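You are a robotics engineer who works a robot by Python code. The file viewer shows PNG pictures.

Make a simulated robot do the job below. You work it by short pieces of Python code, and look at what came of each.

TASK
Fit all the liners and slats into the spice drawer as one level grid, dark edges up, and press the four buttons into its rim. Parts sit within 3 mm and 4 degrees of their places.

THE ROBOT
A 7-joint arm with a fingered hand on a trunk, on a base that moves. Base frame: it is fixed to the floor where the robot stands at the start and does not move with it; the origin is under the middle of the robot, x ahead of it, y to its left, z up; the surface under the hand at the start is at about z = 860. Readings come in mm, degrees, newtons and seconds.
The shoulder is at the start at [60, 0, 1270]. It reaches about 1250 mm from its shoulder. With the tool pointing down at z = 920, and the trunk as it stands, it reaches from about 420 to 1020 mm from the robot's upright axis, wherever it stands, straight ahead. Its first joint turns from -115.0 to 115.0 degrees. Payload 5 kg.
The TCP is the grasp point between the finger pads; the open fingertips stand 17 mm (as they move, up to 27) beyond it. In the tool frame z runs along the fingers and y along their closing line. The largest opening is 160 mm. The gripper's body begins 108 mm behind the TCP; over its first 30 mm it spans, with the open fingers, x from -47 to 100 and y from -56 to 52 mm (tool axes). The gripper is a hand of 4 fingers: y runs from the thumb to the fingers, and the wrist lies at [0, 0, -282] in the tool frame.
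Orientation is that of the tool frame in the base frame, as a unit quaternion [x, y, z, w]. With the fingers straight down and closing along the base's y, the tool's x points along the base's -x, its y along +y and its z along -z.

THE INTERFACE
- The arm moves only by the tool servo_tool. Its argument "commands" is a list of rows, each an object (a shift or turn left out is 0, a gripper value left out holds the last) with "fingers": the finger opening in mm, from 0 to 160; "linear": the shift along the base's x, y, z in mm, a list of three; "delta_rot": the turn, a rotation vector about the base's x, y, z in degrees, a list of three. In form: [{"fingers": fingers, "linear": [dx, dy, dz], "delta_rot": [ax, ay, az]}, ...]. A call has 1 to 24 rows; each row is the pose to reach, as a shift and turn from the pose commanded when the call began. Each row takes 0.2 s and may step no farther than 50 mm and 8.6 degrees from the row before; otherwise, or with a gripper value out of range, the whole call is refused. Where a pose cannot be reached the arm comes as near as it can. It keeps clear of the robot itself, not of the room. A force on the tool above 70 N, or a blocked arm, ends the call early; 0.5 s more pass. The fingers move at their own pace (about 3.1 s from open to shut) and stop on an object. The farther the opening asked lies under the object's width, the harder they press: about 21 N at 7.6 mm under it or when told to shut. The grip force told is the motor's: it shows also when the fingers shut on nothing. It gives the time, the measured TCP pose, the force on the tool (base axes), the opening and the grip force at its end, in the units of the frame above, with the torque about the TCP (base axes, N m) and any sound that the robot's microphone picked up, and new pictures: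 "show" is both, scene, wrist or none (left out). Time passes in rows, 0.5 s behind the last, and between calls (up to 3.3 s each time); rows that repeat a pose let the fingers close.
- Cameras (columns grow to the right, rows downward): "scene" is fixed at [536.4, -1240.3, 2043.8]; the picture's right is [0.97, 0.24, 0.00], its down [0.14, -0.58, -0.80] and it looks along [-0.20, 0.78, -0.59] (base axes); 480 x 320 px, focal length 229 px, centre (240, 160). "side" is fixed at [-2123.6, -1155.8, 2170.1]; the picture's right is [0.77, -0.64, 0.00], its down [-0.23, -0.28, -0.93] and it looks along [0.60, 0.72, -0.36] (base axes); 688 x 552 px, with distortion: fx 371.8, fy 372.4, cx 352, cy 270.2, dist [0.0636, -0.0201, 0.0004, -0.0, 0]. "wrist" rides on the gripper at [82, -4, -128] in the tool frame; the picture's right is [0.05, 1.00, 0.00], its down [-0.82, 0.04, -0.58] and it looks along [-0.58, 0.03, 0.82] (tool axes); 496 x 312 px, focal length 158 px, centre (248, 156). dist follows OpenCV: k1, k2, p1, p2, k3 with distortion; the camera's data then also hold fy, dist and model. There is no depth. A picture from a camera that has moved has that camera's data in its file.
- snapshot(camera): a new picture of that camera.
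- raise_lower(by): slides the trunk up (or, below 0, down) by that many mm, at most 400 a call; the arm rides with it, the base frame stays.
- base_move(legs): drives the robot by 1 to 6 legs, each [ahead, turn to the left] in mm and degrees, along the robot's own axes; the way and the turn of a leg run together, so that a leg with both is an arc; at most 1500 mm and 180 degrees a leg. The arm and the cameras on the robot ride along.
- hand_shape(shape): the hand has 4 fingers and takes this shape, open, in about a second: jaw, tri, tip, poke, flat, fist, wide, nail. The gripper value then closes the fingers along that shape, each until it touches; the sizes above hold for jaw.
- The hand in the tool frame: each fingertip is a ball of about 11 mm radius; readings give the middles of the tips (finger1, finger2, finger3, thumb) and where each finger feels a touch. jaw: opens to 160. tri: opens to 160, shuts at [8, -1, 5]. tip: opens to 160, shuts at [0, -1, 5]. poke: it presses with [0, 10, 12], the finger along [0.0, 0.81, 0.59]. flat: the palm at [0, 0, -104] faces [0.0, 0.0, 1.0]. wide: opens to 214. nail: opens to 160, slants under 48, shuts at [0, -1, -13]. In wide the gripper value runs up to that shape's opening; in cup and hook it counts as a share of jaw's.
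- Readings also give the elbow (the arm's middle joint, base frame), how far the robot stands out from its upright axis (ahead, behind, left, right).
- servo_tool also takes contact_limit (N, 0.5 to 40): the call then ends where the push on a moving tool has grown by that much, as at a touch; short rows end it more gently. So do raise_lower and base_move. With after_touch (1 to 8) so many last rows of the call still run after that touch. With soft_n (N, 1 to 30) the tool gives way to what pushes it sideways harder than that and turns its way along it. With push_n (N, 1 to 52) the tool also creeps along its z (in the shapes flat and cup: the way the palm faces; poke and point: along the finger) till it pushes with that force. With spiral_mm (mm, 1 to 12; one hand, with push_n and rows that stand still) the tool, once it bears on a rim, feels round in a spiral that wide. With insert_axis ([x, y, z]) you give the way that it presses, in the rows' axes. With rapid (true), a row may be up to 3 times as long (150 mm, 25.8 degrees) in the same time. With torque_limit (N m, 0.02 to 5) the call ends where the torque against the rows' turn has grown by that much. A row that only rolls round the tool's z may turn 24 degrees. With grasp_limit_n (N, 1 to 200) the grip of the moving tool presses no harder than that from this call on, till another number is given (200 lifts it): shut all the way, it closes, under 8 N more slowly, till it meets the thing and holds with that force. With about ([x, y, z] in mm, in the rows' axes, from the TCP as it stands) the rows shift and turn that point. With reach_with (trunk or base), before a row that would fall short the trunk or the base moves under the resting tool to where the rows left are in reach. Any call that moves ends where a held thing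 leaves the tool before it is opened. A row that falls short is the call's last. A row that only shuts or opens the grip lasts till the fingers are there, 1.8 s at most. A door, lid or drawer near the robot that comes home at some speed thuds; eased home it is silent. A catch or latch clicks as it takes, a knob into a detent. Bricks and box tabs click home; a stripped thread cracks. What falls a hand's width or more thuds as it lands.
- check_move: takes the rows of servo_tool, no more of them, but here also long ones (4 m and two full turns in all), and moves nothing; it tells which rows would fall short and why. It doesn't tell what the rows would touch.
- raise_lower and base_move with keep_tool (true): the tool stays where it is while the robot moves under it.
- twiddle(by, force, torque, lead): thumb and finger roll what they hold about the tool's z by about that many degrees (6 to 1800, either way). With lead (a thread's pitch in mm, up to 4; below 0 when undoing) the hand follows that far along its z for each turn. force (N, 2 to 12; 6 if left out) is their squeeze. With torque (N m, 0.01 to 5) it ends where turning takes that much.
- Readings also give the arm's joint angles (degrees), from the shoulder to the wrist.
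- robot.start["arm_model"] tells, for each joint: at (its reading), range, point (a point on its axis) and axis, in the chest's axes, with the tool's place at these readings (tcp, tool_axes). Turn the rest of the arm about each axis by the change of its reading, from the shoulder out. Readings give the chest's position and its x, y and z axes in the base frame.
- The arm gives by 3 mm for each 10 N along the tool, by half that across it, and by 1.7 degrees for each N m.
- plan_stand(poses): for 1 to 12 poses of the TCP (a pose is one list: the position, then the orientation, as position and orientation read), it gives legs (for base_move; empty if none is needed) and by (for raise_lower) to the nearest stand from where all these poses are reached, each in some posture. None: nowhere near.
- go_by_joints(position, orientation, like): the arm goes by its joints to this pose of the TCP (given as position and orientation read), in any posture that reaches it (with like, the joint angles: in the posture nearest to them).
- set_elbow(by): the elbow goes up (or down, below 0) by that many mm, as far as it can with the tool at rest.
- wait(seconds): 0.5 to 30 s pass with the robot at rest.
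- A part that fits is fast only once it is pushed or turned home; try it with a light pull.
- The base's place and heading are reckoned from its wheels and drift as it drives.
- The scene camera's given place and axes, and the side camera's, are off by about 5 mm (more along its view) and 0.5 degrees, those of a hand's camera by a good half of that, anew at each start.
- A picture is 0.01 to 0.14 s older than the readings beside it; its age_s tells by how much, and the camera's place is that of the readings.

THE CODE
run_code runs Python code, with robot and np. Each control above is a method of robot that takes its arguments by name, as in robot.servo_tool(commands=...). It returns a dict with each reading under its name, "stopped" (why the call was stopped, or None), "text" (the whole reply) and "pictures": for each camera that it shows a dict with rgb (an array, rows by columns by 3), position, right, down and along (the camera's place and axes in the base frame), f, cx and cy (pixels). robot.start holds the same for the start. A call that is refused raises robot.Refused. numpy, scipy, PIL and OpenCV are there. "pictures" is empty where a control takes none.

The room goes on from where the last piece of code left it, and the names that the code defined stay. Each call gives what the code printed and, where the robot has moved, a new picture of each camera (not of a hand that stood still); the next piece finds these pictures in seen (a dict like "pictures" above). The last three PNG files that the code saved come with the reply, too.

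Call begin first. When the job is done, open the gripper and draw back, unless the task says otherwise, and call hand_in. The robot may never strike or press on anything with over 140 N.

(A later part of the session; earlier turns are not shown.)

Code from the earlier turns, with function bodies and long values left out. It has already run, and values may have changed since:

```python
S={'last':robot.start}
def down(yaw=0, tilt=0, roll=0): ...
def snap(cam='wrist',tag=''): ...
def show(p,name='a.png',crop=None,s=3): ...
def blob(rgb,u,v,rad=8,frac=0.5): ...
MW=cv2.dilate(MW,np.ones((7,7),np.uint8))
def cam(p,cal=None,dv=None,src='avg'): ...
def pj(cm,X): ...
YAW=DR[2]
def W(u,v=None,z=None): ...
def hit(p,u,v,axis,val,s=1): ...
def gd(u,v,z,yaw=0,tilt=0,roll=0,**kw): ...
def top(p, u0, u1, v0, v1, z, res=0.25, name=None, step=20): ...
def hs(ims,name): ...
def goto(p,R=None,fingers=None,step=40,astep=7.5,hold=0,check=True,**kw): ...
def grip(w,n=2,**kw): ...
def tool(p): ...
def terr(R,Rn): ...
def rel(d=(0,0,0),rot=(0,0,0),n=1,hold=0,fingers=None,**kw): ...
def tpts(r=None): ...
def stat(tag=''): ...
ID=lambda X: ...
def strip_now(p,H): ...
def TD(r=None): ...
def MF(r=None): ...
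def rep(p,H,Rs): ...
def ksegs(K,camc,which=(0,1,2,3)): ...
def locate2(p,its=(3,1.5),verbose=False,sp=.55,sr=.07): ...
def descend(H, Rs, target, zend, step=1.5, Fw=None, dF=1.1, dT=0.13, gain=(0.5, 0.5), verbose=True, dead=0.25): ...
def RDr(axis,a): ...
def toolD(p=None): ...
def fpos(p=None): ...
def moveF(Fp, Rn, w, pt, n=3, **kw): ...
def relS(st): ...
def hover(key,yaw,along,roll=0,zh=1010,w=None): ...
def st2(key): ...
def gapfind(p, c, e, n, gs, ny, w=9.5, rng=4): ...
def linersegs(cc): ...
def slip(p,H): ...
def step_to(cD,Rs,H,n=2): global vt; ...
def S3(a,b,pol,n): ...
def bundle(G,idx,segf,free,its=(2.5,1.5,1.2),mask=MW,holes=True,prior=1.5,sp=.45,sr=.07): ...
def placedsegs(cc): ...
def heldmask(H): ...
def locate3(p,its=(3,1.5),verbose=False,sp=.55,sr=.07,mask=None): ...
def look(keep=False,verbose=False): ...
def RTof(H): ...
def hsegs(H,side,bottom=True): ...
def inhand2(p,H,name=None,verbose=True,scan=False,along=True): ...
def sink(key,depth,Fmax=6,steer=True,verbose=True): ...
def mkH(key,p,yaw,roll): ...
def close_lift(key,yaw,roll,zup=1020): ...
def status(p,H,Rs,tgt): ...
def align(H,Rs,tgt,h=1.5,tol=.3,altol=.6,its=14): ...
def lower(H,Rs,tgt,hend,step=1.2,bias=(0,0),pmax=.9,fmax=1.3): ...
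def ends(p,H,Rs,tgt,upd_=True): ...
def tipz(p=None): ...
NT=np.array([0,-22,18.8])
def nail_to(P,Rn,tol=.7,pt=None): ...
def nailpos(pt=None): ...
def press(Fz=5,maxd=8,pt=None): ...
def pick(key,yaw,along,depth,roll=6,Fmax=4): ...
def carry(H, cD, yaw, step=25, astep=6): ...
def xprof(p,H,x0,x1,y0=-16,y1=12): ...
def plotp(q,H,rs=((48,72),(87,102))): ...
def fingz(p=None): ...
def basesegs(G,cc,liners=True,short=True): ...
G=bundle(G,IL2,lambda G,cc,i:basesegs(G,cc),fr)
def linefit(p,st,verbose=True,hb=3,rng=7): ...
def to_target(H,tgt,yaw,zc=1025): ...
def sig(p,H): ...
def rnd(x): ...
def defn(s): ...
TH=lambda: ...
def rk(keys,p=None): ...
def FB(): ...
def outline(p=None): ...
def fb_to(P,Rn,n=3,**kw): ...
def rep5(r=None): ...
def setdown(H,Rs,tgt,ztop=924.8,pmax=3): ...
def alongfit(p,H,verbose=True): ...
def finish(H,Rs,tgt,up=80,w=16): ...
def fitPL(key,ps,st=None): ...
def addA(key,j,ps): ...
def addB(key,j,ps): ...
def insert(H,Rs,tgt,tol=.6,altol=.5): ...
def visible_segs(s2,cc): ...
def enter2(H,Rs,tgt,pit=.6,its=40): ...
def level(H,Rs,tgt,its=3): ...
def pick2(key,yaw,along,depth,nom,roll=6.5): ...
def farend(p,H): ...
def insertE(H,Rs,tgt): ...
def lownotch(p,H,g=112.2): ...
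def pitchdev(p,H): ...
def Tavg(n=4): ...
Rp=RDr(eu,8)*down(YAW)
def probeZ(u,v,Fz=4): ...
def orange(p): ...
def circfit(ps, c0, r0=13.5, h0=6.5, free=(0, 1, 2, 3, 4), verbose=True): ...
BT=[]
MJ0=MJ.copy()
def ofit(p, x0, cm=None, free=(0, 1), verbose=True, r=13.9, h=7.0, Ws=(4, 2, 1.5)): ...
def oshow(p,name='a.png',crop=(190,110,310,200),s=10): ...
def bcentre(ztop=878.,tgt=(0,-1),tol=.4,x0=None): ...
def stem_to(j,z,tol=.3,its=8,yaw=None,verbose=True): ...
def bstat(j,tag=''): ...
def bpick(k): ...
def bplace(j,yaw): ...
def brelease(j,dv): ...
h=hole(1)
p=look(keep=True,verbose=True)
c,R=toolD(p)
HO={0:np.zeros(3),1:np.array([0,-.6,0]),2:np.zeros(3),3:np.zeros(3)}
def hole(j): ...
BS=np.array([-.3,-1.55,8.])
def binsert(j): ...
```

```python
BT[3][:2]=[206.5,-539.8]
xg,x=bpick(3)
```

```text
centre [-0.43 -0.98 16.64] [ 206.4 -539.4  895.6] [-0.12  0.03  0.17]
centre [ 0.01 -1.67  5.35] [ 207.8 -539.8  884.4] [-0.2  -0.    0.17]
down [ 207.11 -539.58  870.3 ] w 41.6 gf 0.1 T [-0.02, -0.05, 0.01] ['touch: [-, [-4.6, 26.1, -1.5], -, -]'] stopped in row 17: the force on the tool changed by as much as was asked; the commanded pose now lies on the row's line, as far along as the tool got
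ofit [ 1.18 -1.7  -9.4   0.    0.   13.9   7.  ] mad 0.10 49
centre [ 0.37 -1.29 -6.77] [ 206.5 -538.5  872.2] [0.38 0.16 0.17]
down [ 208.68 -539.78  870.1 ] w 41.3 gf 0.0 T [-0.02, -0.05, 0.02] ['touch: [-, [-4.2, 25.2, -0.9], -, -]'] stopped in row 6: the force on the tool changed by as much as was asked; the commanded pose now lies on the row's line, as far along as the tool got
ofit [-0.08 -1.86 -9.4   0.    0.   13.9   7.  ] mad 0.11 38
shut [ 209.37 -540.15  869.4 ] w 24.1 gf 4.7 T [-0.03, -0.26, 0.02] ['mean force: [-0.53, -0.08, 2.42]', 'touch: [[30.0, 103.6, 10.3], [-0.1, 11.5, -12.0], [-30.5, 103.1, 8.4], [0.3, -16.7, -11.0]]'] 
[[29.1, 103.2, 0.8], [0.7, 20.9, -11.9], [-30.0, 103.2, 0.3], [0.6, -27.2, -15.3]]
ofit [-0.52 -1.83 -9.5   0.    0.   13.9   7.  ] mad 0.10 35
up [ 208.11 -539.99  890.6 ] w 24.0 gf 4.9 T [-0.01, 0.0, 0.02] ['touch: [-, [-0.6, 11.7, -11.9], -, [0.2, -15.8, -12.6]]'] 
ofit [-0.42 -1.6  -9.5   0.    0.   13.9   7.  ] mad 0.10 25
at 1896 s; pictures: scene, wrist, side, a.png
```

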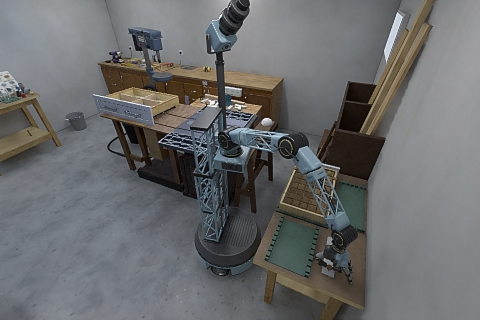

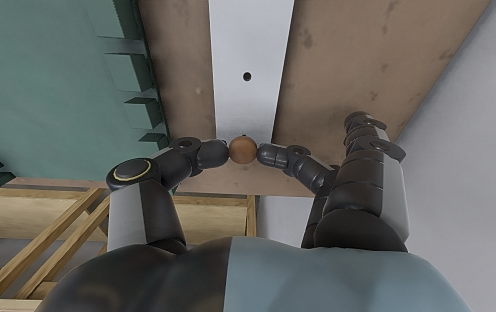

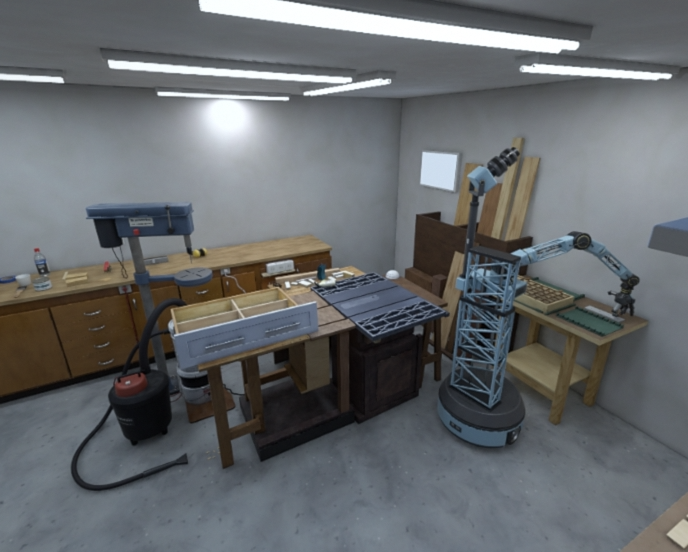

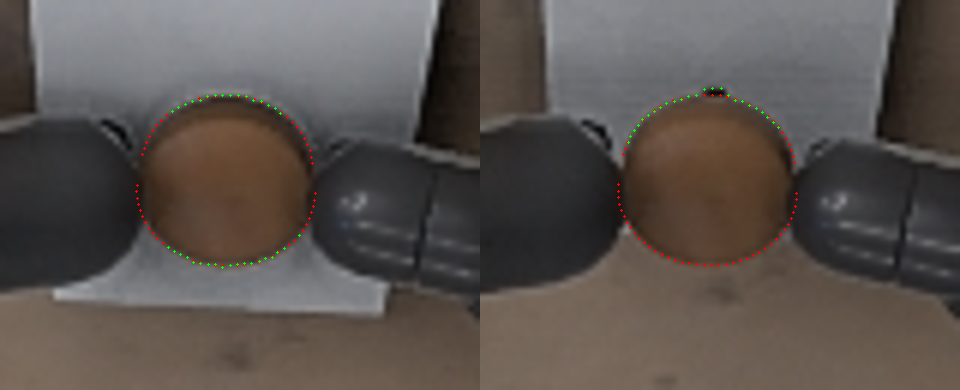

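```python
BS=np.array([-.2,-1.6,8.])
rel((0,0,60),n=6)
gd(60,-420,950,-90,step=25)
gd(-40,-400,965,-265,step=25,astep=7);stat();print([l for l in S['last']['text'].split('\n') if 'allow' in l or 'elbow' in l or 'joint' in l])
h=hole(0);gd(h[0],h[1]+22,975,-265,step=25);gd(h[0],h[1]+22,955,-265,step=10,hold=2);stat()
p=look(keep=True,verbose=True);c,R=toolD(p);print(c,terr(tool(p)[1],down(YAW-265)))
top(p,h[0]-20,h[0]+20,h[1]-20,h[1]+20,931.8,res=.07,name='b.png',step=5)
b=blob(p['rgb'],*pj(cam(p),W(h))[0],rad=6,frac=.45);print(hit(p,*b[1],2,931.8)-h)
ofit(p,[-.4,-1.6,-9.5],free=(0,1),Ws=(1.5,));oshow(p,'a.png',crop=(205,100,285,185),s=7)
```

```text
[ -39.9  -400.13  965.9 ] w 23.2 gf 5.0 T [0.03, -0.03, -0.02] ['touch: [-, [-0.8, 12.7, -11.7], -, [0.4, -16.3, -12.3]]'] 
['joint angles: [-0.7, 48.3, -48.5, 118.8, 58.4, 41.1, 99.2]', 'elbow: [567.4, -29.0, 1580.7]', "joints allow a turn about the tool's z of: [80.0, -360.0]"]
 [-144.85 -126.21  955.7 ] w 23.7 gf 5.0 T [-0.04, 0.0, -0.04] ['mean force: [0.07, 0.0, 0.04]', 'touch: [-, [-1.1, 11.6, -12.0], -, [0.9, -15.7, -12.3]]'] 
locate n 401 0 0 dv [ 0.58 -0.36  0.66 -0.04  0.13  0.04] sd [0.14 0.16 0.19 0.04 0.05 0.03] mad 0.21
[-144.43 -126.17  956.05] [0.   0.61 0.06]
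[0.25 0.45 0.  ]
ofit [-0.44 -1.28 -9.5   0.    0.   13.9   7.  ] mad 0.12 20
at 1910 s; pictures: scene, wrist, side, b.png, a.png
```

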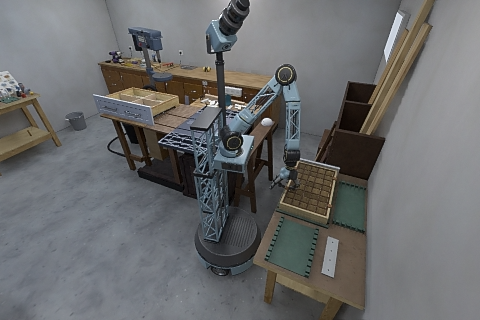

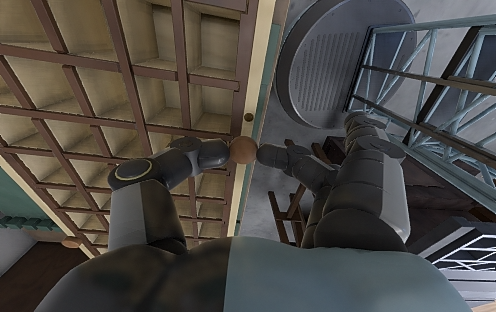

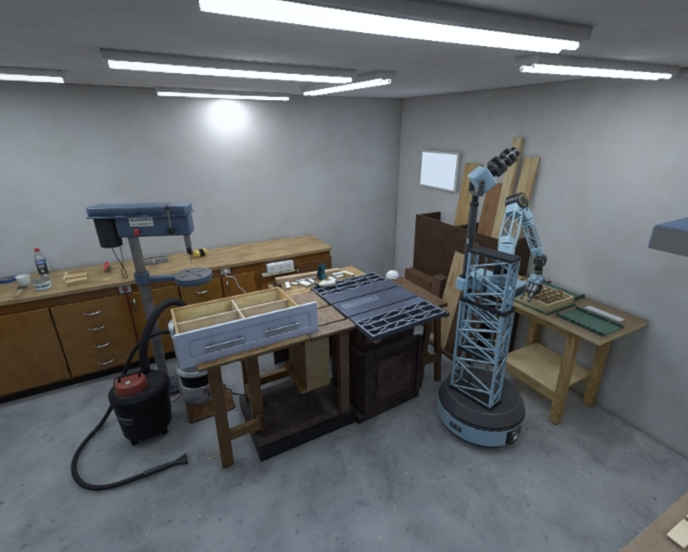

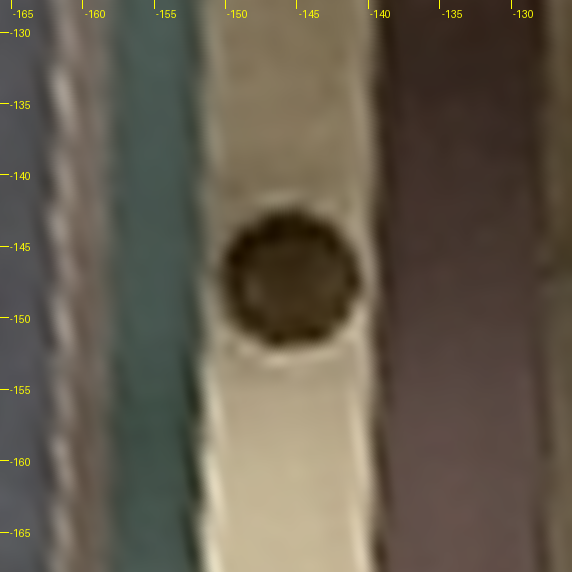

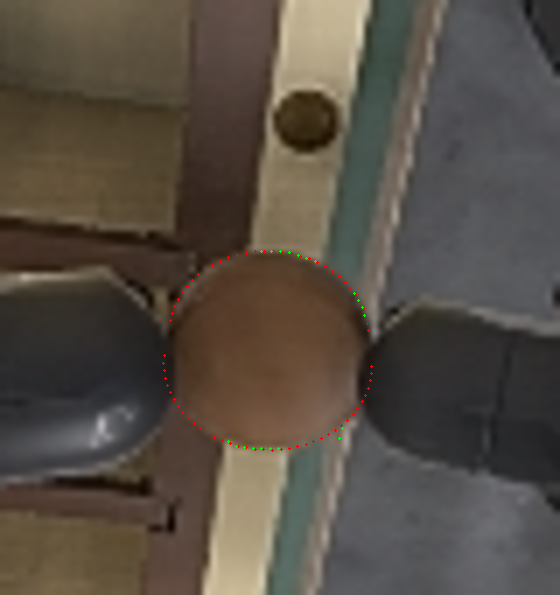

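```python
HO[0]=np.array([.2,.35,0]);BS=np.array([-.3,-1.4,8.])
stem_to(0,946,tol=.4,its=6);stat()
binsert(0)
```

```text
stem its 4 [0.36 0.37 0.12] [-0.19 -0.2   0.  ]
 [-147.71 -148.79  944.2 ] w 23.7 gf 4.9 T [0.01, 0.02, -0.01] ['touch: [-, [-1.7, 11.9, -11.7], -, [-0.1, -16.3, -12.1]]'] 
 stem off [-0.25 -0.2 ] tcp z 944.8 F [-0.2  0.5  0.7] w 23.3 4.6 ['touch: [-, [-1.0, 12.9, -12.2], -, [0.0, -14.3, -11.6]]'] [] 
 stem off [-0.69  0.67] tcp z 943.7 F [ 0.3 -0.   0.3] w 23.3 4.5 ['touch: [-, [-0.9, 13.2, -12.0], -, [0.2, -14.5, -11.9]]'] [] 
 stem off [0.06 0.14] tcp z 941.9 F [ 0.1 -0.2 -0.1] w 23.3 5.3 ['touch: [-, [-1.7, 13.5, -11.5], -, [-0.1, -15.3, -11.9]]'] [] 
 stem off [0.35 0.2 ] tcp z 939.5 F [ 0.4 -0.1  0.1] w 23.3 5.1 ['touch: [-, [-1.1, 12.5, -12.3], -, [-0.5, -15.7, -12.7]]'] [] 
 stem off [0.38 0.18] tcp z 938.3 F [-0.1 -0.8 -1. ] w 23.3 5.1 ['touch: [-, [-1.0, 13.4, -11.9], -, [0.3, -15.0, -12.5]]'] [] 
 stem off [-0.13  0.  ] tcp z 937.3 F [0.7 0.1 0.3] w 23.0 4.5 ['touch: [-, [-1.3, 13.1, -11.7], -, [0.0, -15.4, -11.9]]'] [] 
 stem off [-0.06  0.04] tcp z 936.1 F [ 0.7 -0.5  0.3] w 23.0 5.3 ['touch: [-, [-1.1, 13.4, -11.6], -, [0.3, -14.7, -12.1]]'] [] 
 stem off [-0.3  -0.17] tcp z 933.9 F [1.1 0.  0.4] w 23.0 5.1 ['touch: [-, [-1.0, 11.8, -11.1], -, [0.2, -15.8, -12.5]]'] [] 
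 stem off [-0.66  0.24] tcp z 933.1 F [ 2.2 -0.8  0.5] w 23.2 4.7 ['touch: [-, [-0.2, 12.9, -12.3], -, [0.1, -16.4, -11.7]]'] [] 
 stem off [-0.39  0.25] tcp z 933.0 F [ 1.6 -0.4 -0.4] w 23.2 5.0 ['touch: [-, [-1.3, 11.8, -11.6], -, [-0.1, -16.2, -11.7]]'] [] 
 stem off [ 0.01 -0.31] tcp z 932.0 F [ 0.4 -1.1  2.6] w 23.0 5.1 ['heard: snap'] ['heard: snap'] stopped in row 3: the force on
at 1923 s; pictures: scene, wrist, side, a.png
```

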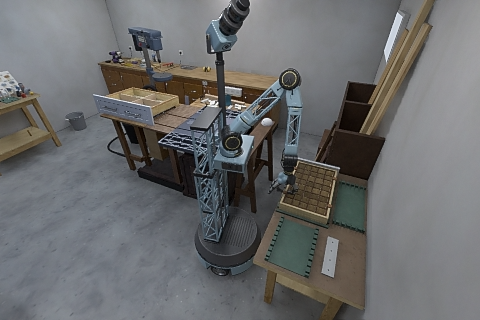

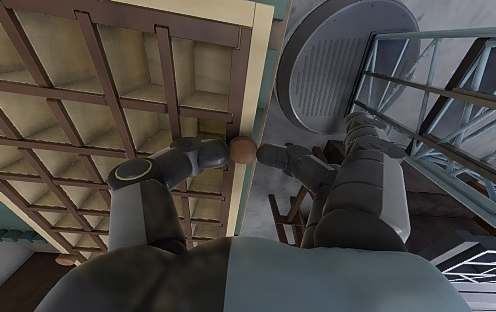

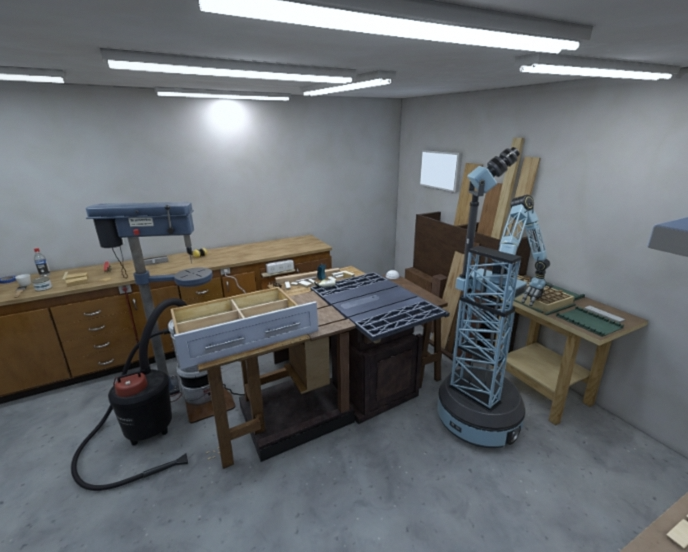

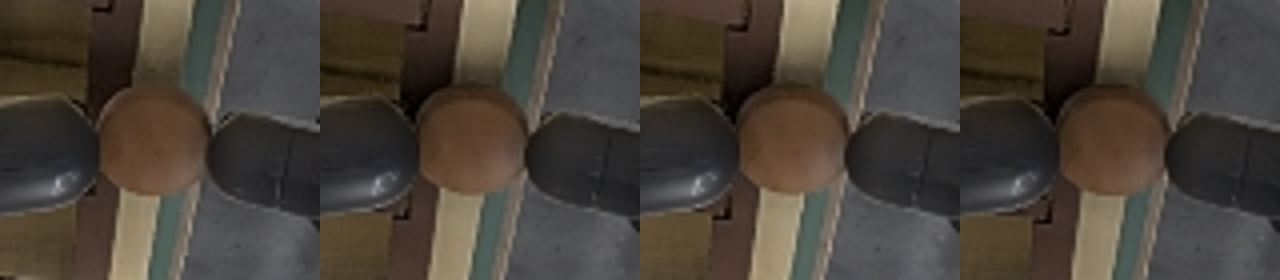

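```python
for k in range(5):
    rel((0,0,.7),hold=3);p=bstat(0)
    if MF()[2]<-2: break
rel((0,0,-.7),hold=2);bstat(0)
p=brelease(0,25)
```

```text
stem off [-0.1  -0.09] tcp z 932.2 F [ 1.  -2.5  0.7] w 23.0 4.7 ['touch: [-, [0.9, 12.2, -11.9], -, [-0.3, -16.1, -12.4]]'] [] 
 stem off [ 0.02 -0.2 ] tcp z 932.7 F [ 0.5 -1.9 -1.2] w 22.6 5.5 ['touch: [-, [0.1, 12.0, -11.9], -, [0.3, -16.1, -12.8]]'] [] 
 stem off [ 0.06 -0.3 ] tcp z 932.9 F [-0.4 -1.2 -2.7] w 22.5 5.1 ['touch: [-, [0.4, 11.8, -11.7], -, [-0.4, -15.8, -11.7]]'] [] 
 stem off [ 0.06 -0.33] tcp z 933.0 F [-0.8 -0.8 -2.5] w 22.6 4.5 ['touch: [-, [-0.1, 11.4, -12.5], -, [-0.2, -16.1, -12.8]]'] [] 
open [-146.65 -149.5   933.1 ] w 41.4 gf 0.0 T [-0.01, -0.01, -0.02] ['mean force: [-0.13, -0.28, -0.24]'] 
locate n 405 0 0 dv [ 0.53  0.16  1.15 -0.03  0.11  0.04] sd [0.14 0.19 0.2  0.04 0.05 0.03] mad 0.22
at 1931 s; pictures: scene, wrist, side, b.png
```

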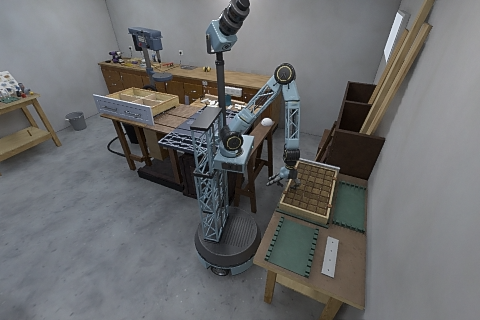

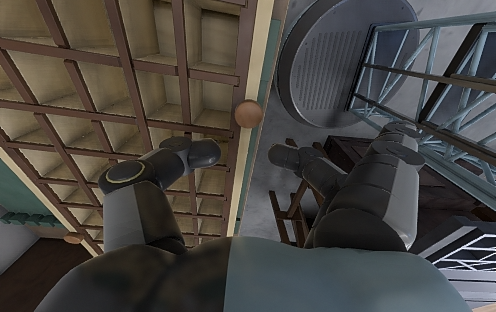

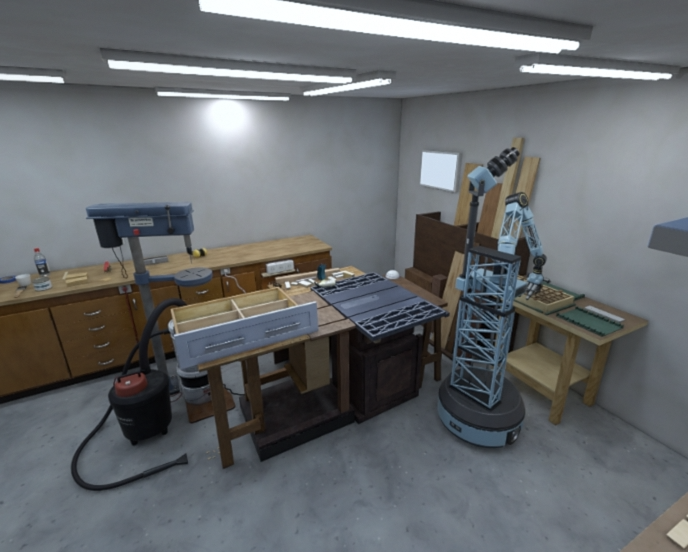

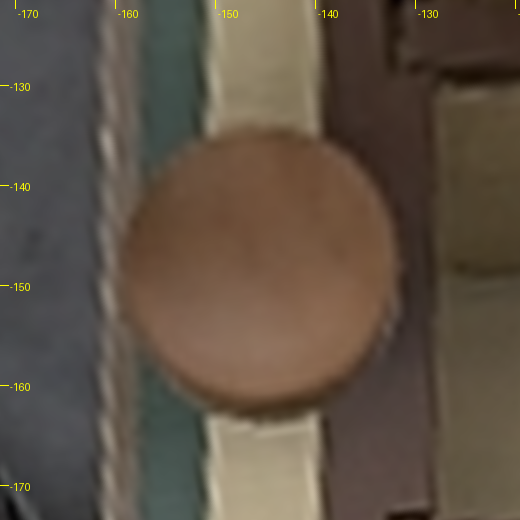

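```python
HEARD=[]
def upd(r):
    S['last']=r
    for l in r['text'].split('\n'):
        if l.startswith('heard'): HEARD.append((r.get('t'),l));print('   >>',l)
    return r
rel((0,0,50),n=4)
gd(-60,-150,1010,-180,step=25);gd(0,-150,1010,0,step=25)
upd(robot.hand_shape(shape='jaw'));grip(14,12,grasp_limit_n=200);MJ=MJ0;stat();print(S['last']['fingertips'],[l for l in S['last']['text'].split('\n') if 'allow' in l or 'elbow' in l or 'joint' in l])
def bpress(j,Fmax=14):
    h=hole(j)-HO[j]
    goto(W(h[0],h[1],975)-Rp.apply(NT),Rp,step=30)
    nail_to([h[0],h[1],948],Rp,tol=.8)
    r=rel((0,0,-11),n=14,contact_limit=1.5)
    for k in range(22):
        rel((0,0,-.6 if k else 0),hold=2);p=look();c,R=toolD(p)
        t=[(c+R@np.array(x)).round(1).tolist() for x in tpts() if x]
        print(j,'nail',(c+R@NT).round(1),'touch',t,'F',MF().round(1),S['last']['fingertips'][3])
        if MF()[2]>Fmax: break
    return p
p=bpress(2);show(p,'a.png',crop=(150,90,330,200),s=6)
```

```text
[   0.24 -149.96 1009.7 ] w 13.8 gf 0.0 T [0.0, 0.0, 0.04] ['mean force: [-0.1, -0.11, -0.1]'] 
[[30.4, 17.2, 7.1], [-0.4, 17.1, 6.1], [-30.2, 17.7, 6.6], [-0.3, -19.3, 3.3]] ['joint angles: [21.8, 30.9, 12.3, 121.4, -13.0, 29.3, -78.5]', 'elbow: [450.1, -103.4, 1677.6]', "joints allow a turn about the tool's z of: [320.0, -140.0]"]
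   >> heard: snap
2 nail [ 144.9 -147.9  943.7] touch [[143.8, -148.1, 943.6]] F [-0.1  0.4  0.1] [0.2, -19.2, 3.6]
2 nail [ 145.2 -147.7  943.7] touch [[144.3, -148.1, 943.0]] F [-1.3  0.1  2.5] [-0.3, -20.3, 4.4]
2 nail [ 145.5 -147.5  943.5] touch [[144.1, -147.5, 943.2]] F [-1.3  0.2  2.3] [-0.3, -20.3, 4.4]
2 nail [ 145.5 -148.   943.6] touch [[144.4, -147.7, 943.1]] F [-1.  -0.1  5.8] [-0.4, -18.5, 3.6]
2 nail [ 145.5 -148.1  943.6] touch [[144.4, -148.8, 944.1]] F [-0.7 -0.   5.4] [-0.4, -18.5, 3.6]
2 nail [ 145.5 -148.3  943.4] touch [[145.0, -147.3, 943.1]] F [-0.7  0.1  7. ] [-0.4, -18.5, 3.6]
2 nail [ 145.5 -148.1  943.3] touch [[144.8, -148.3, 943.6]] F [-1.  -0.2  8.2] [-0.4, -18.5, 3.6]
2 nail [ 145.5 -148.3  943.3] touch [[144.1, -147.3, 943.4]] F [-1.2  0.2  9.4] [-0.4, -18.5, 3.6]
2 nail [ 145.5 -147.9  943.4] touch [[144.2, -148.0, 943.2]] F [-0.4 -0.6  9.7] [-0.4, -18.5, 3.6]
2 nail [ 145.6 -148.   943.8] touch [[144.8, -147.3, 943.6]] F [-1.8  0.3 13.5] [-0.4, -18.5, 3.6]
2 nail [ 145.5 -148.5  943.4] touch [[144.7, -146.8, 942.6]] F [-2.3  0.3 13.6] [-0.4, -18.5, 3.6]
2 nail [ 145.6 -148.4  943.2] touch [[144.2, -147.3, 942.6]] F [-1.9  0.5 14.7] [-0.4, -18.5, 3.6]
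at 1961 s; pictures: scene, wrist, side, a.png
```

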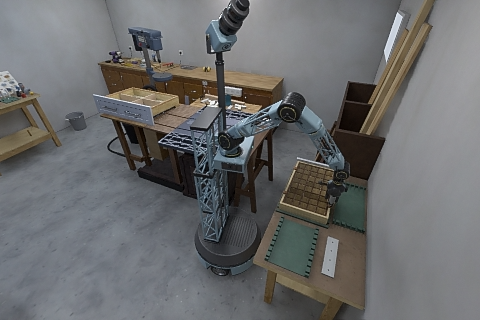

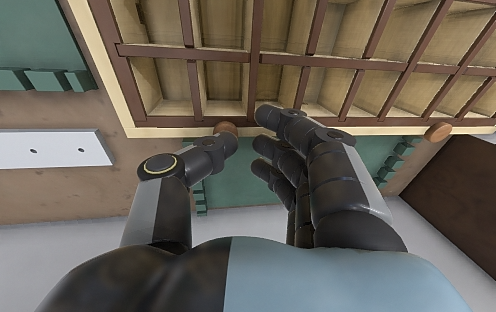

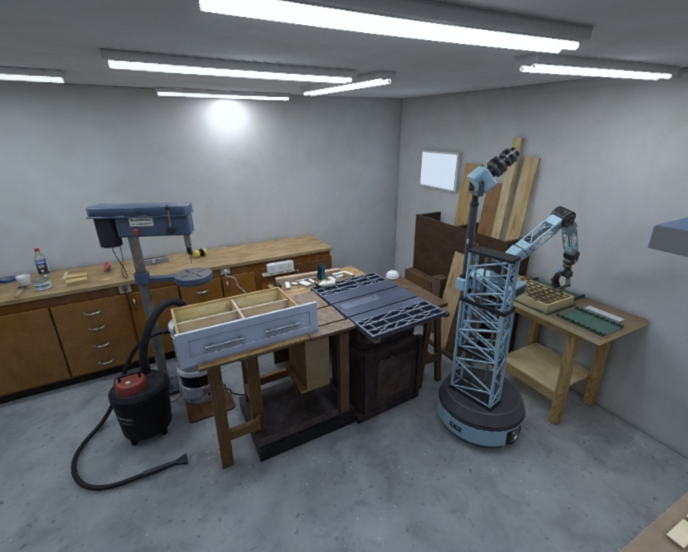

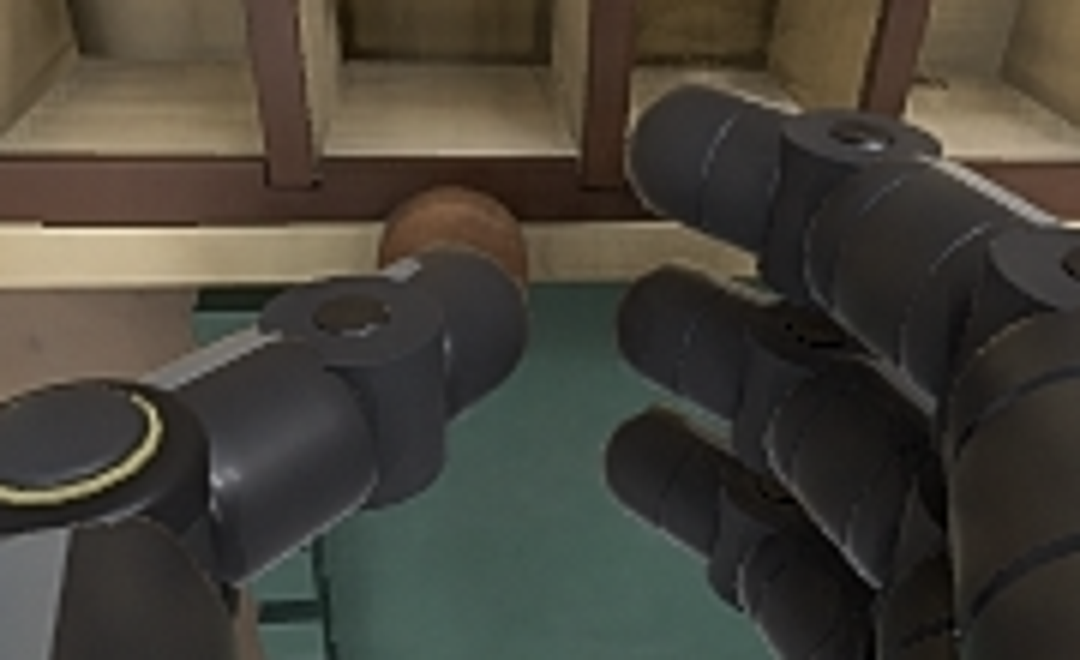

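```python
rel((0,0,30),n=6);p=bpress(3,10);show(p,'a.png',crop=(150,90,330,200),s=5);rel((0,0,30),n=6);print(HEARD)
```

```text
>> heard: snap
3 nail [145.8 138.2 943.7] touch [[144.6, 138.8, 943.3]] F [-0.   0.   0.6] [0.0, -20.6, 3.4]
3 nail [145.8 138.2 943.7] touch [[143.3, 138.6, 943.8]] F [ 0.1 -0.3  0.6] [0.0, -20.6, 3.4]
3 nail [145.9 138.  943.5] touch [[144.2, 138.1, 943.5]] F [ 0.1 -0.7  2.2] [-0.7, -19.4, 3.5]
3 nail [145.9 138.1 943.3] touch [[145.1, 138.1, 942.6]] F [-0.3 -0.3  2.4] [-0.2, -19.4, 4.3]
3 nail [145.9 137.7 943.2] touch [[145.4, 138.5, 942.7]] F [-0.6 -1.3  5.9] [0.5, -19.1, 3.4]
3 nail [145.9 137.7 943.3] touch [[144.2, 138.4, 943.4]] F [-0.5 -0.3  5.2] [0.5, -19.1, 3.4]
3 nail [145.9 137.6 943.2] touch [[144.9, 137.4, 943.3]] F [-0.7 -0.4  7.5] [0.5, -19.1, 3.4]
3 nail [145.9 137.7 943.6] touch [[144.6, 138.3, 943.9]] F [-0.8 -0.7  8.3] [0.5, -19.1, 3.4]
3 nail [145.9 137.8 943.3] touch [[145.0, 138.6, 943.1]] F [-0.6  0.1  8.8] [0.5, -19.1, 3.4]
3 nail [146.  137.3 942.9] touch [[145.5, 139.1, 943.2]] F [-2.  -0.3 10.8] [0.5, -19.1, 3.4]
[(1951.9, 'heard: snap'), (1967.4, 'heard: snap')]
at 1976 s; pictures: scene, wrist, side, a.png
```

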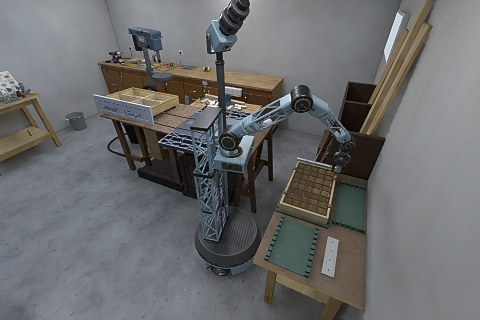

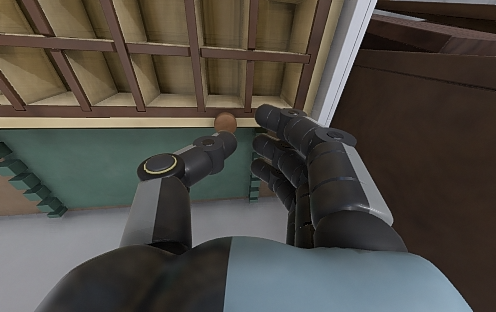

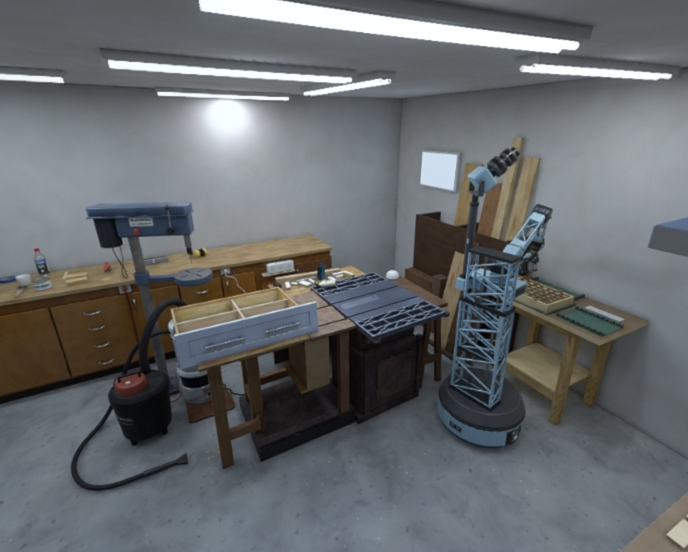

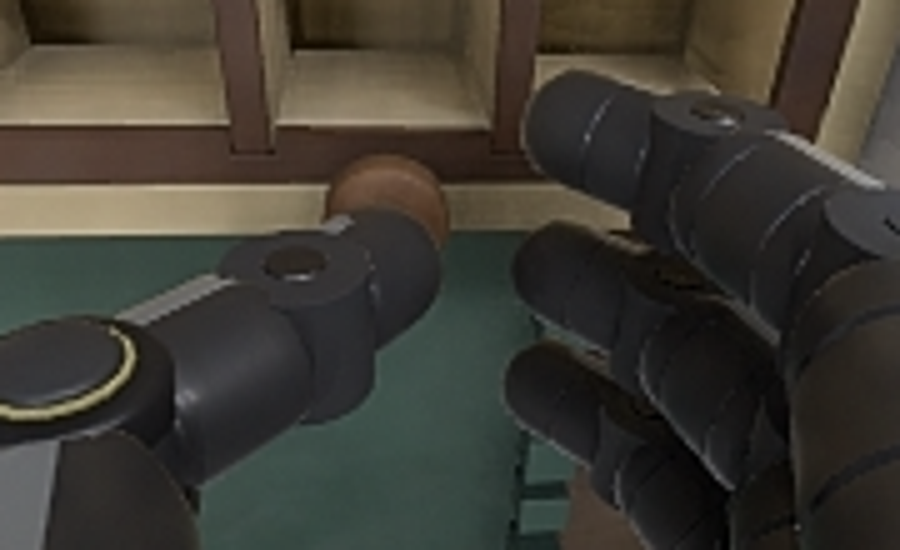

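```python
p=bpress(1,10);a=oshow(p,None,crop=(150,90,330,200),s=4);rel((0,0,30),n=6)
p=bpress(0,10);b=oshow(p,None,crop=(150,90,330,200),s=4);rel((0,0,30),n=6);hs([a,b],'a.png');print(HEARD)
```

```text
1 nail [-146.2  140.   944.2] touch [] F [ 0.3  0.  -0.1] [-0.4, -18.7, 4.8]
   >> heard: snap
1 nail [-146.   139.6  944.1] touch [[-147.1, 139.7, 943.7]] F [ 0.5 -1.3  3. ] [-0.4, -18.7, 4.8]
1 nail [-146.   139.9  943.9] touch [[-148.2, 139.8, 944.5]] F [ 0.2 -0.5  2.8] [0.0, -19.8, 3.8]
1 nail [-146.   139.8  943.8] touch [[-146.5, 139.5, 943.7]] F [ 0.6 -0.9  3.4] [0.0, -19.8, 3.8]
1 nail [-145.9  139.4  943.5] touch [[-146.8, 139.6, 944.0]] F [-0.2 -1.3  5.7] [0.0, -18.1, 3.3]
1 nail [-145.9  139.8  943.8] touch [[-146.3, 139.2, 943.9]] F [-1.1 -1.6  7.9] [0.7, -19.7, 3.4]
1 nail [-145.9  139.7  943.8] touch [[-145.8, 139.5, 943.4]] F [-0.8 -1.1  8.4] [0.1, -20.2, 4.0]
1 nail [-145.8  139.2  943.3] touch [[-146.0, 140.6, 944.6]] F [-0.7 -1.4 10.4] [0.1, -20.2, 4.0]
0 nail [-145.6 -147.4  944. ] touch [[-149.5, -147.8, 943.9]] F [-0.1 -0.1  0.7] [-0.5, -20.2, 3.3]
0 nail [-144.9 -148.3  944. ] touch [[-147.9, -148.2, 944.2]] F [-0.   0.2  0.7] [-0.5, -20.2, 3.3]
0 nail [-145.  -148.5  943.7] touch [[-146.3, -148.0, 943.7]] F [-0.  -0.9  2.4] [0.1, -19.6, 3.9]
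0 nail [-145.  -148.3  943.9] touch [[-146.3, -148.7, 943.8]] F [ 0.7 -1.5  4.5] [0.3, -19.8, 4.6]
0 nail [-145.  -148.7  943.8] touch [[-145.9, -148.3, 942.9]] F [ 0.  -0.7  6.2] [0.4, -19.0, 3.6]
0 nail [-145.  -148.7  943.8] touch [[-146.2, -148.2, 943.4]] F [ 0.5 -1.   6.4] [0.4, -19.0, 3.6]
0 nail [-145.1 -148.7  943.7] touch [[-145.9, -149.4, 942.7]] F [ 0.2 -1.3  8.7] [0.4, -19.0, 3.6]
0 nail [-145.2 -148.7  943.5] touch [[-146.1, -148.9, 943.5]] F [ 0.5 -1.4 10.5] [0.4, -19.0, 3.6]
[(1951.9, 'heard: snap'), (1967.4, 'heard: snap'), (1982.7, 'heard: snap')]
at 2002 s; pictures: scene, wrist, side, a.png
```

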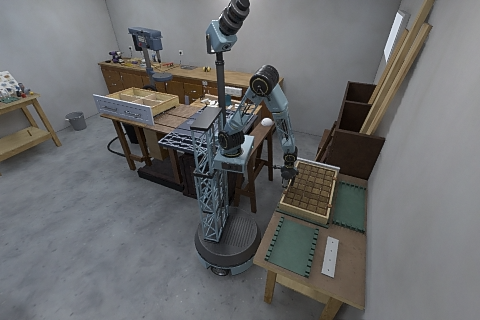

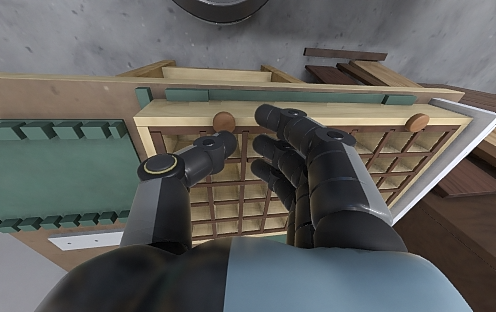

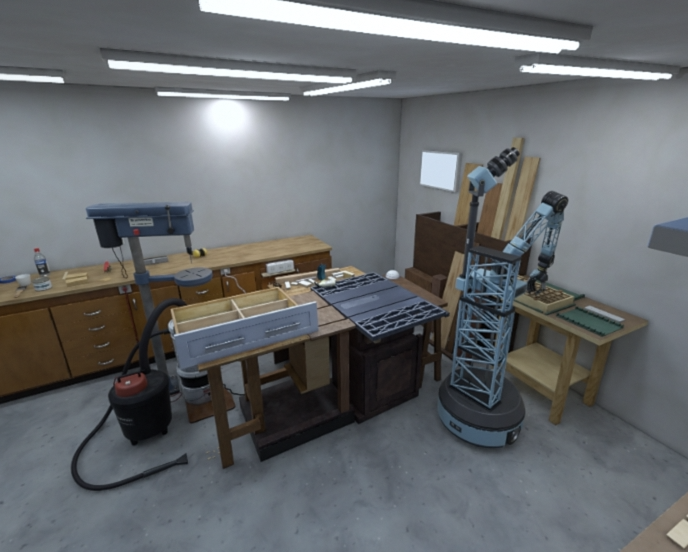

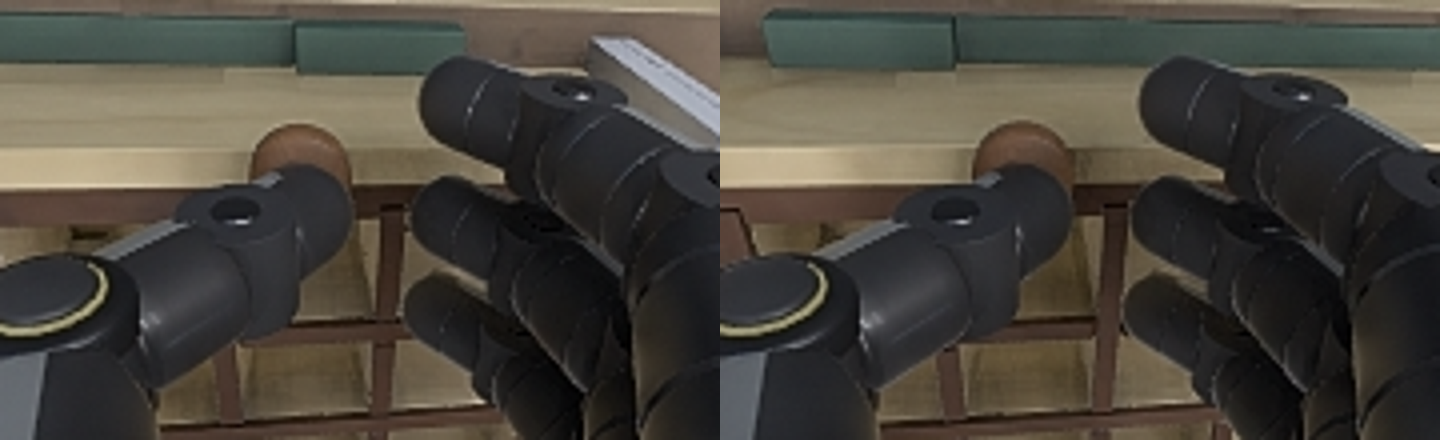

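```python
rel((0,0,50),n=4)
gd(20,0,1060,0,step=25,fingers=160);grip(160,6)
gd(40,0,1050,0,tilt=20,step=25,hold=2);p=snap();show(p,'a.png',s=3)
gd(95,0,1010,0,tilt=0,step=25,hold=2);p2=snap();locate3(p2,verbose=True,mask=MW|MJ0)
show(snap('scene'),'c.png',crop=(250,140,390,320),s=6)
top(p2,-175,175,-265,280,931.5,res=.5,name='b.png',step=50)
```

```text
locate n 467 0 0 dv [-0.41  0.19  0.39 -0.01  0.05  0.13] sd [0.21 0.13 0.06 0.02 0.05 0.02] mad 0.16
at 2010 s; pictures: scene, wrist, side, a.png, c.png, b.png
```

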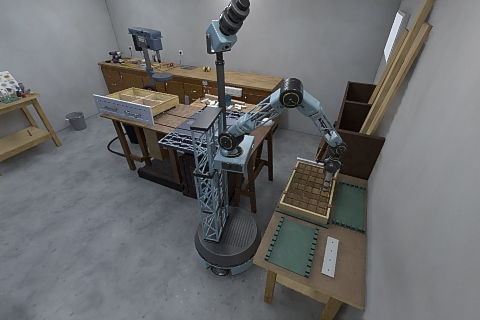

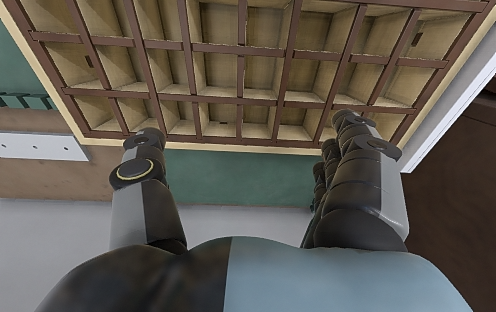

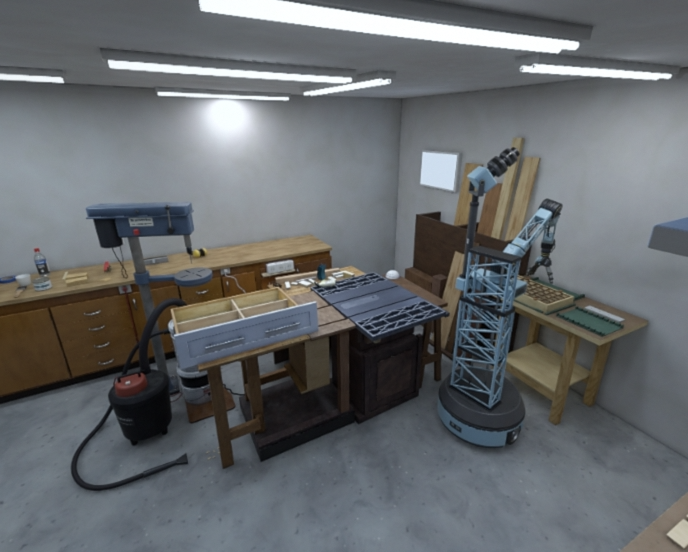

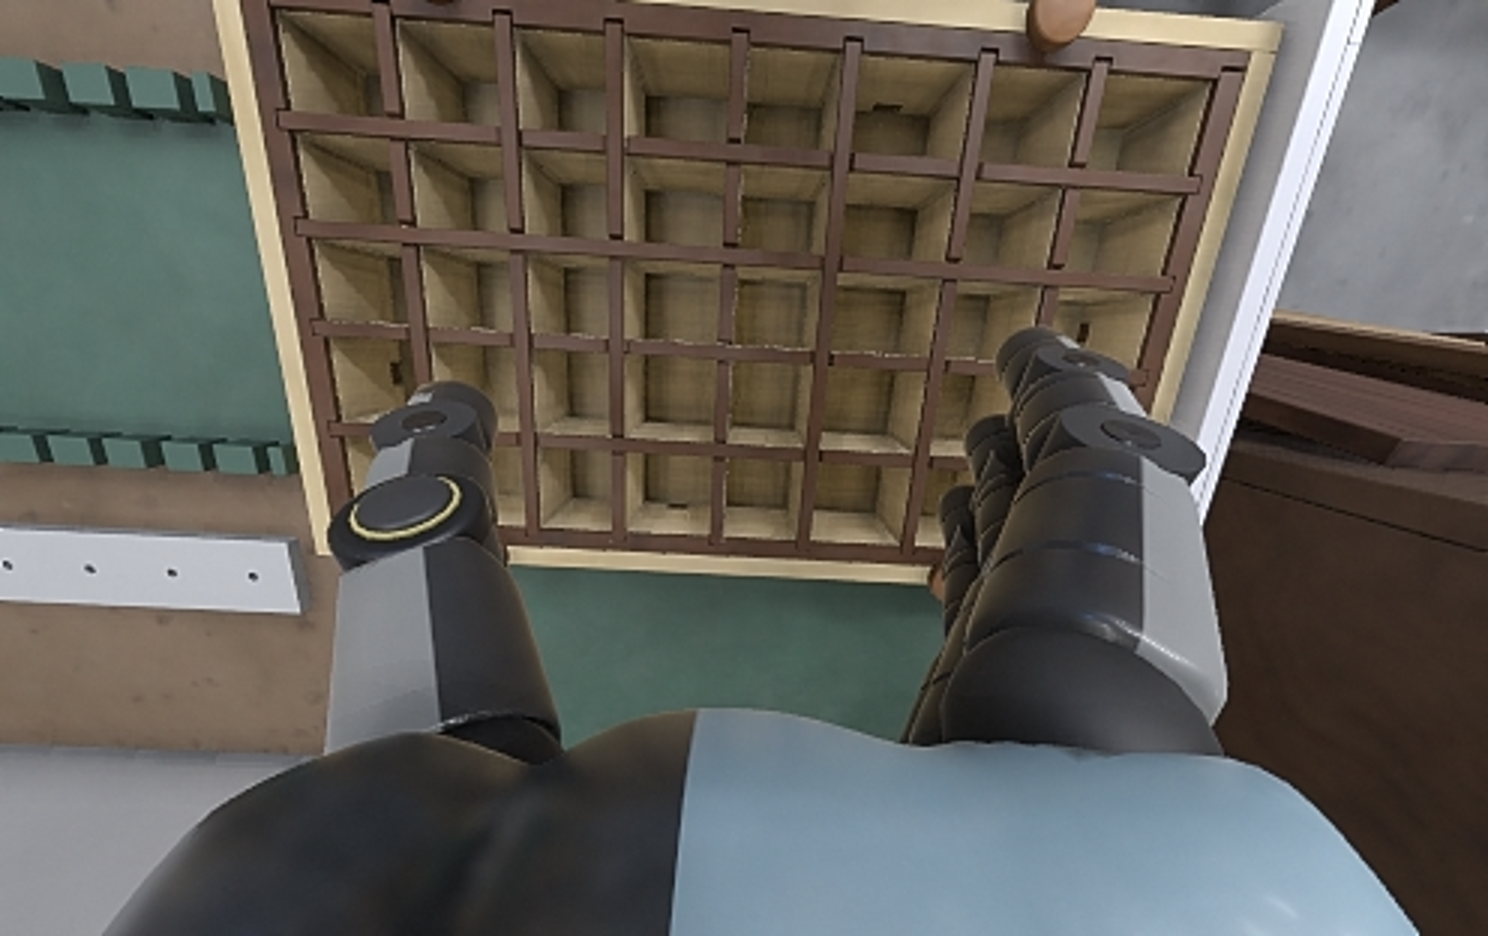

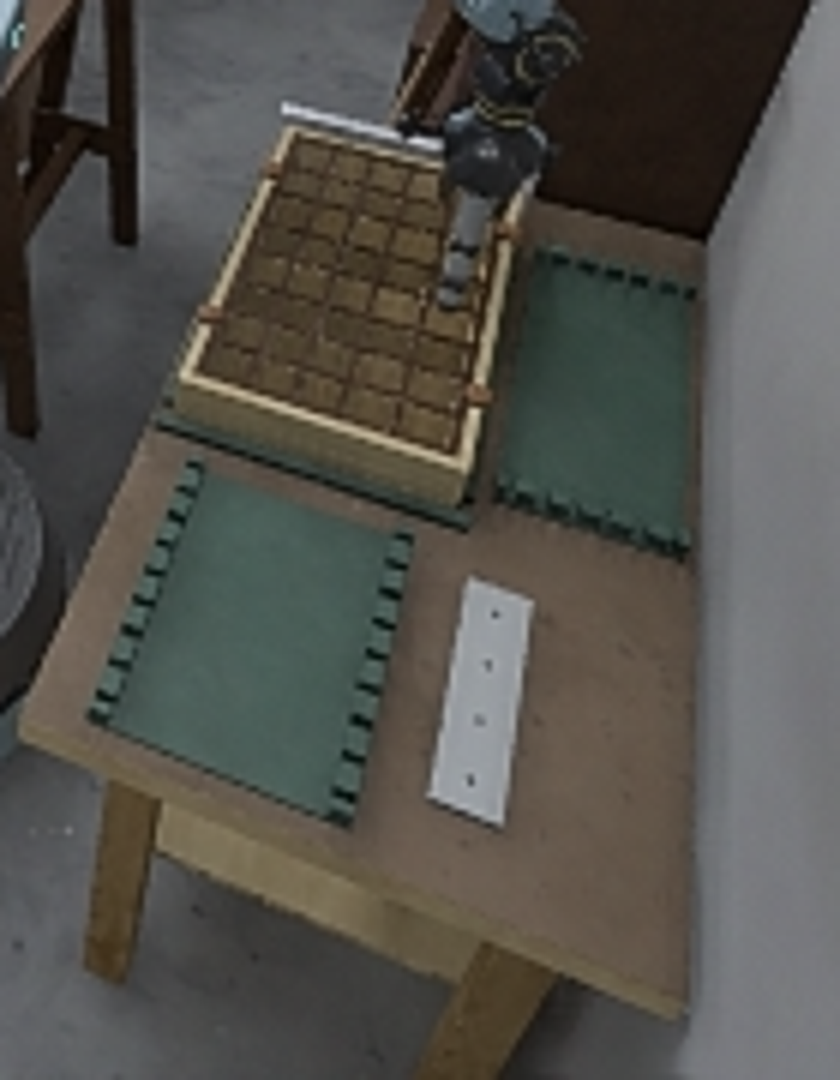

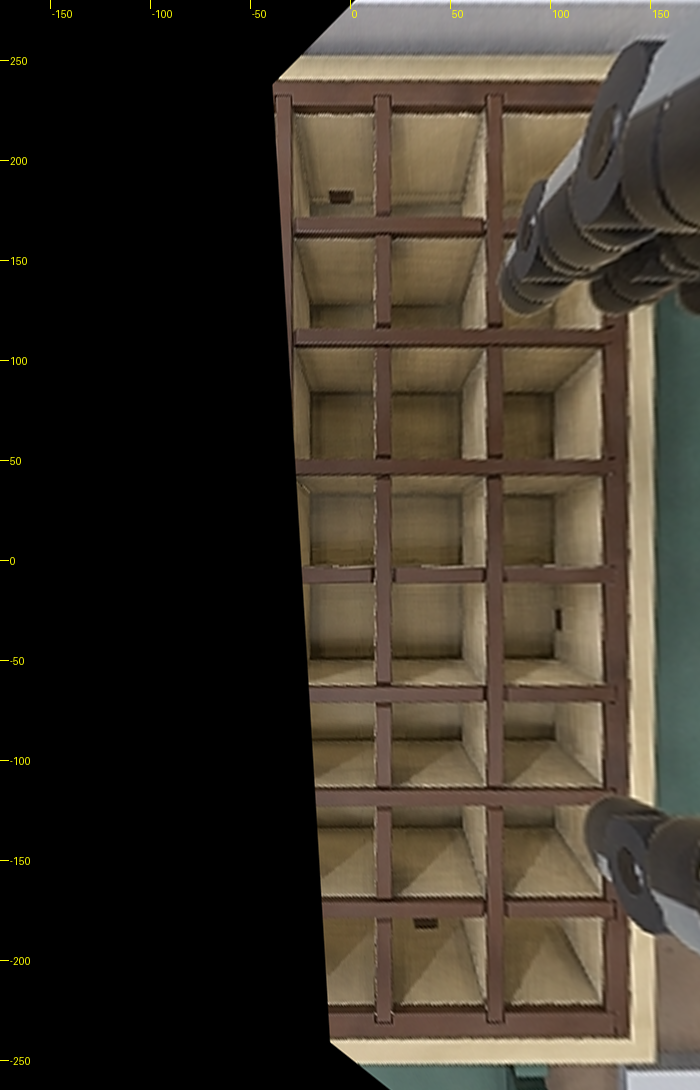

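```python
gd(40,0,1130,0,tilt=15,step=25,hold=2);stat();p=snap();show(p,'a.png',s=3)
gd(-40,-40,1200,0,step=25,hold=2);stat();upd(robot.wait(seconds=2));show(snap('scene'),'c.png',crop=(250,100,390,320),s=5);print(HEARD)
```

```text
[  40.22   -0.34 1129.3 ] w 159.7 gf 0.0 T [-0.01, -0.04, 0.0] ['mean force: [-0.46, -0.03, 0.48]'] 
 [ -44.07  -40.07 1200.2 ] w 159.7 gf 0.1 T [0.03, -0.01, 0.0] ['mean force: [-0.14, -0.2, 0.34]'] 
[(1951.9, 'heard: snap'), (1967.4, 'heard: snap'), (1982.7, 'heard: snap')]
at 2015 s; pictures: scene, wrist, side, a.png, c.png
```

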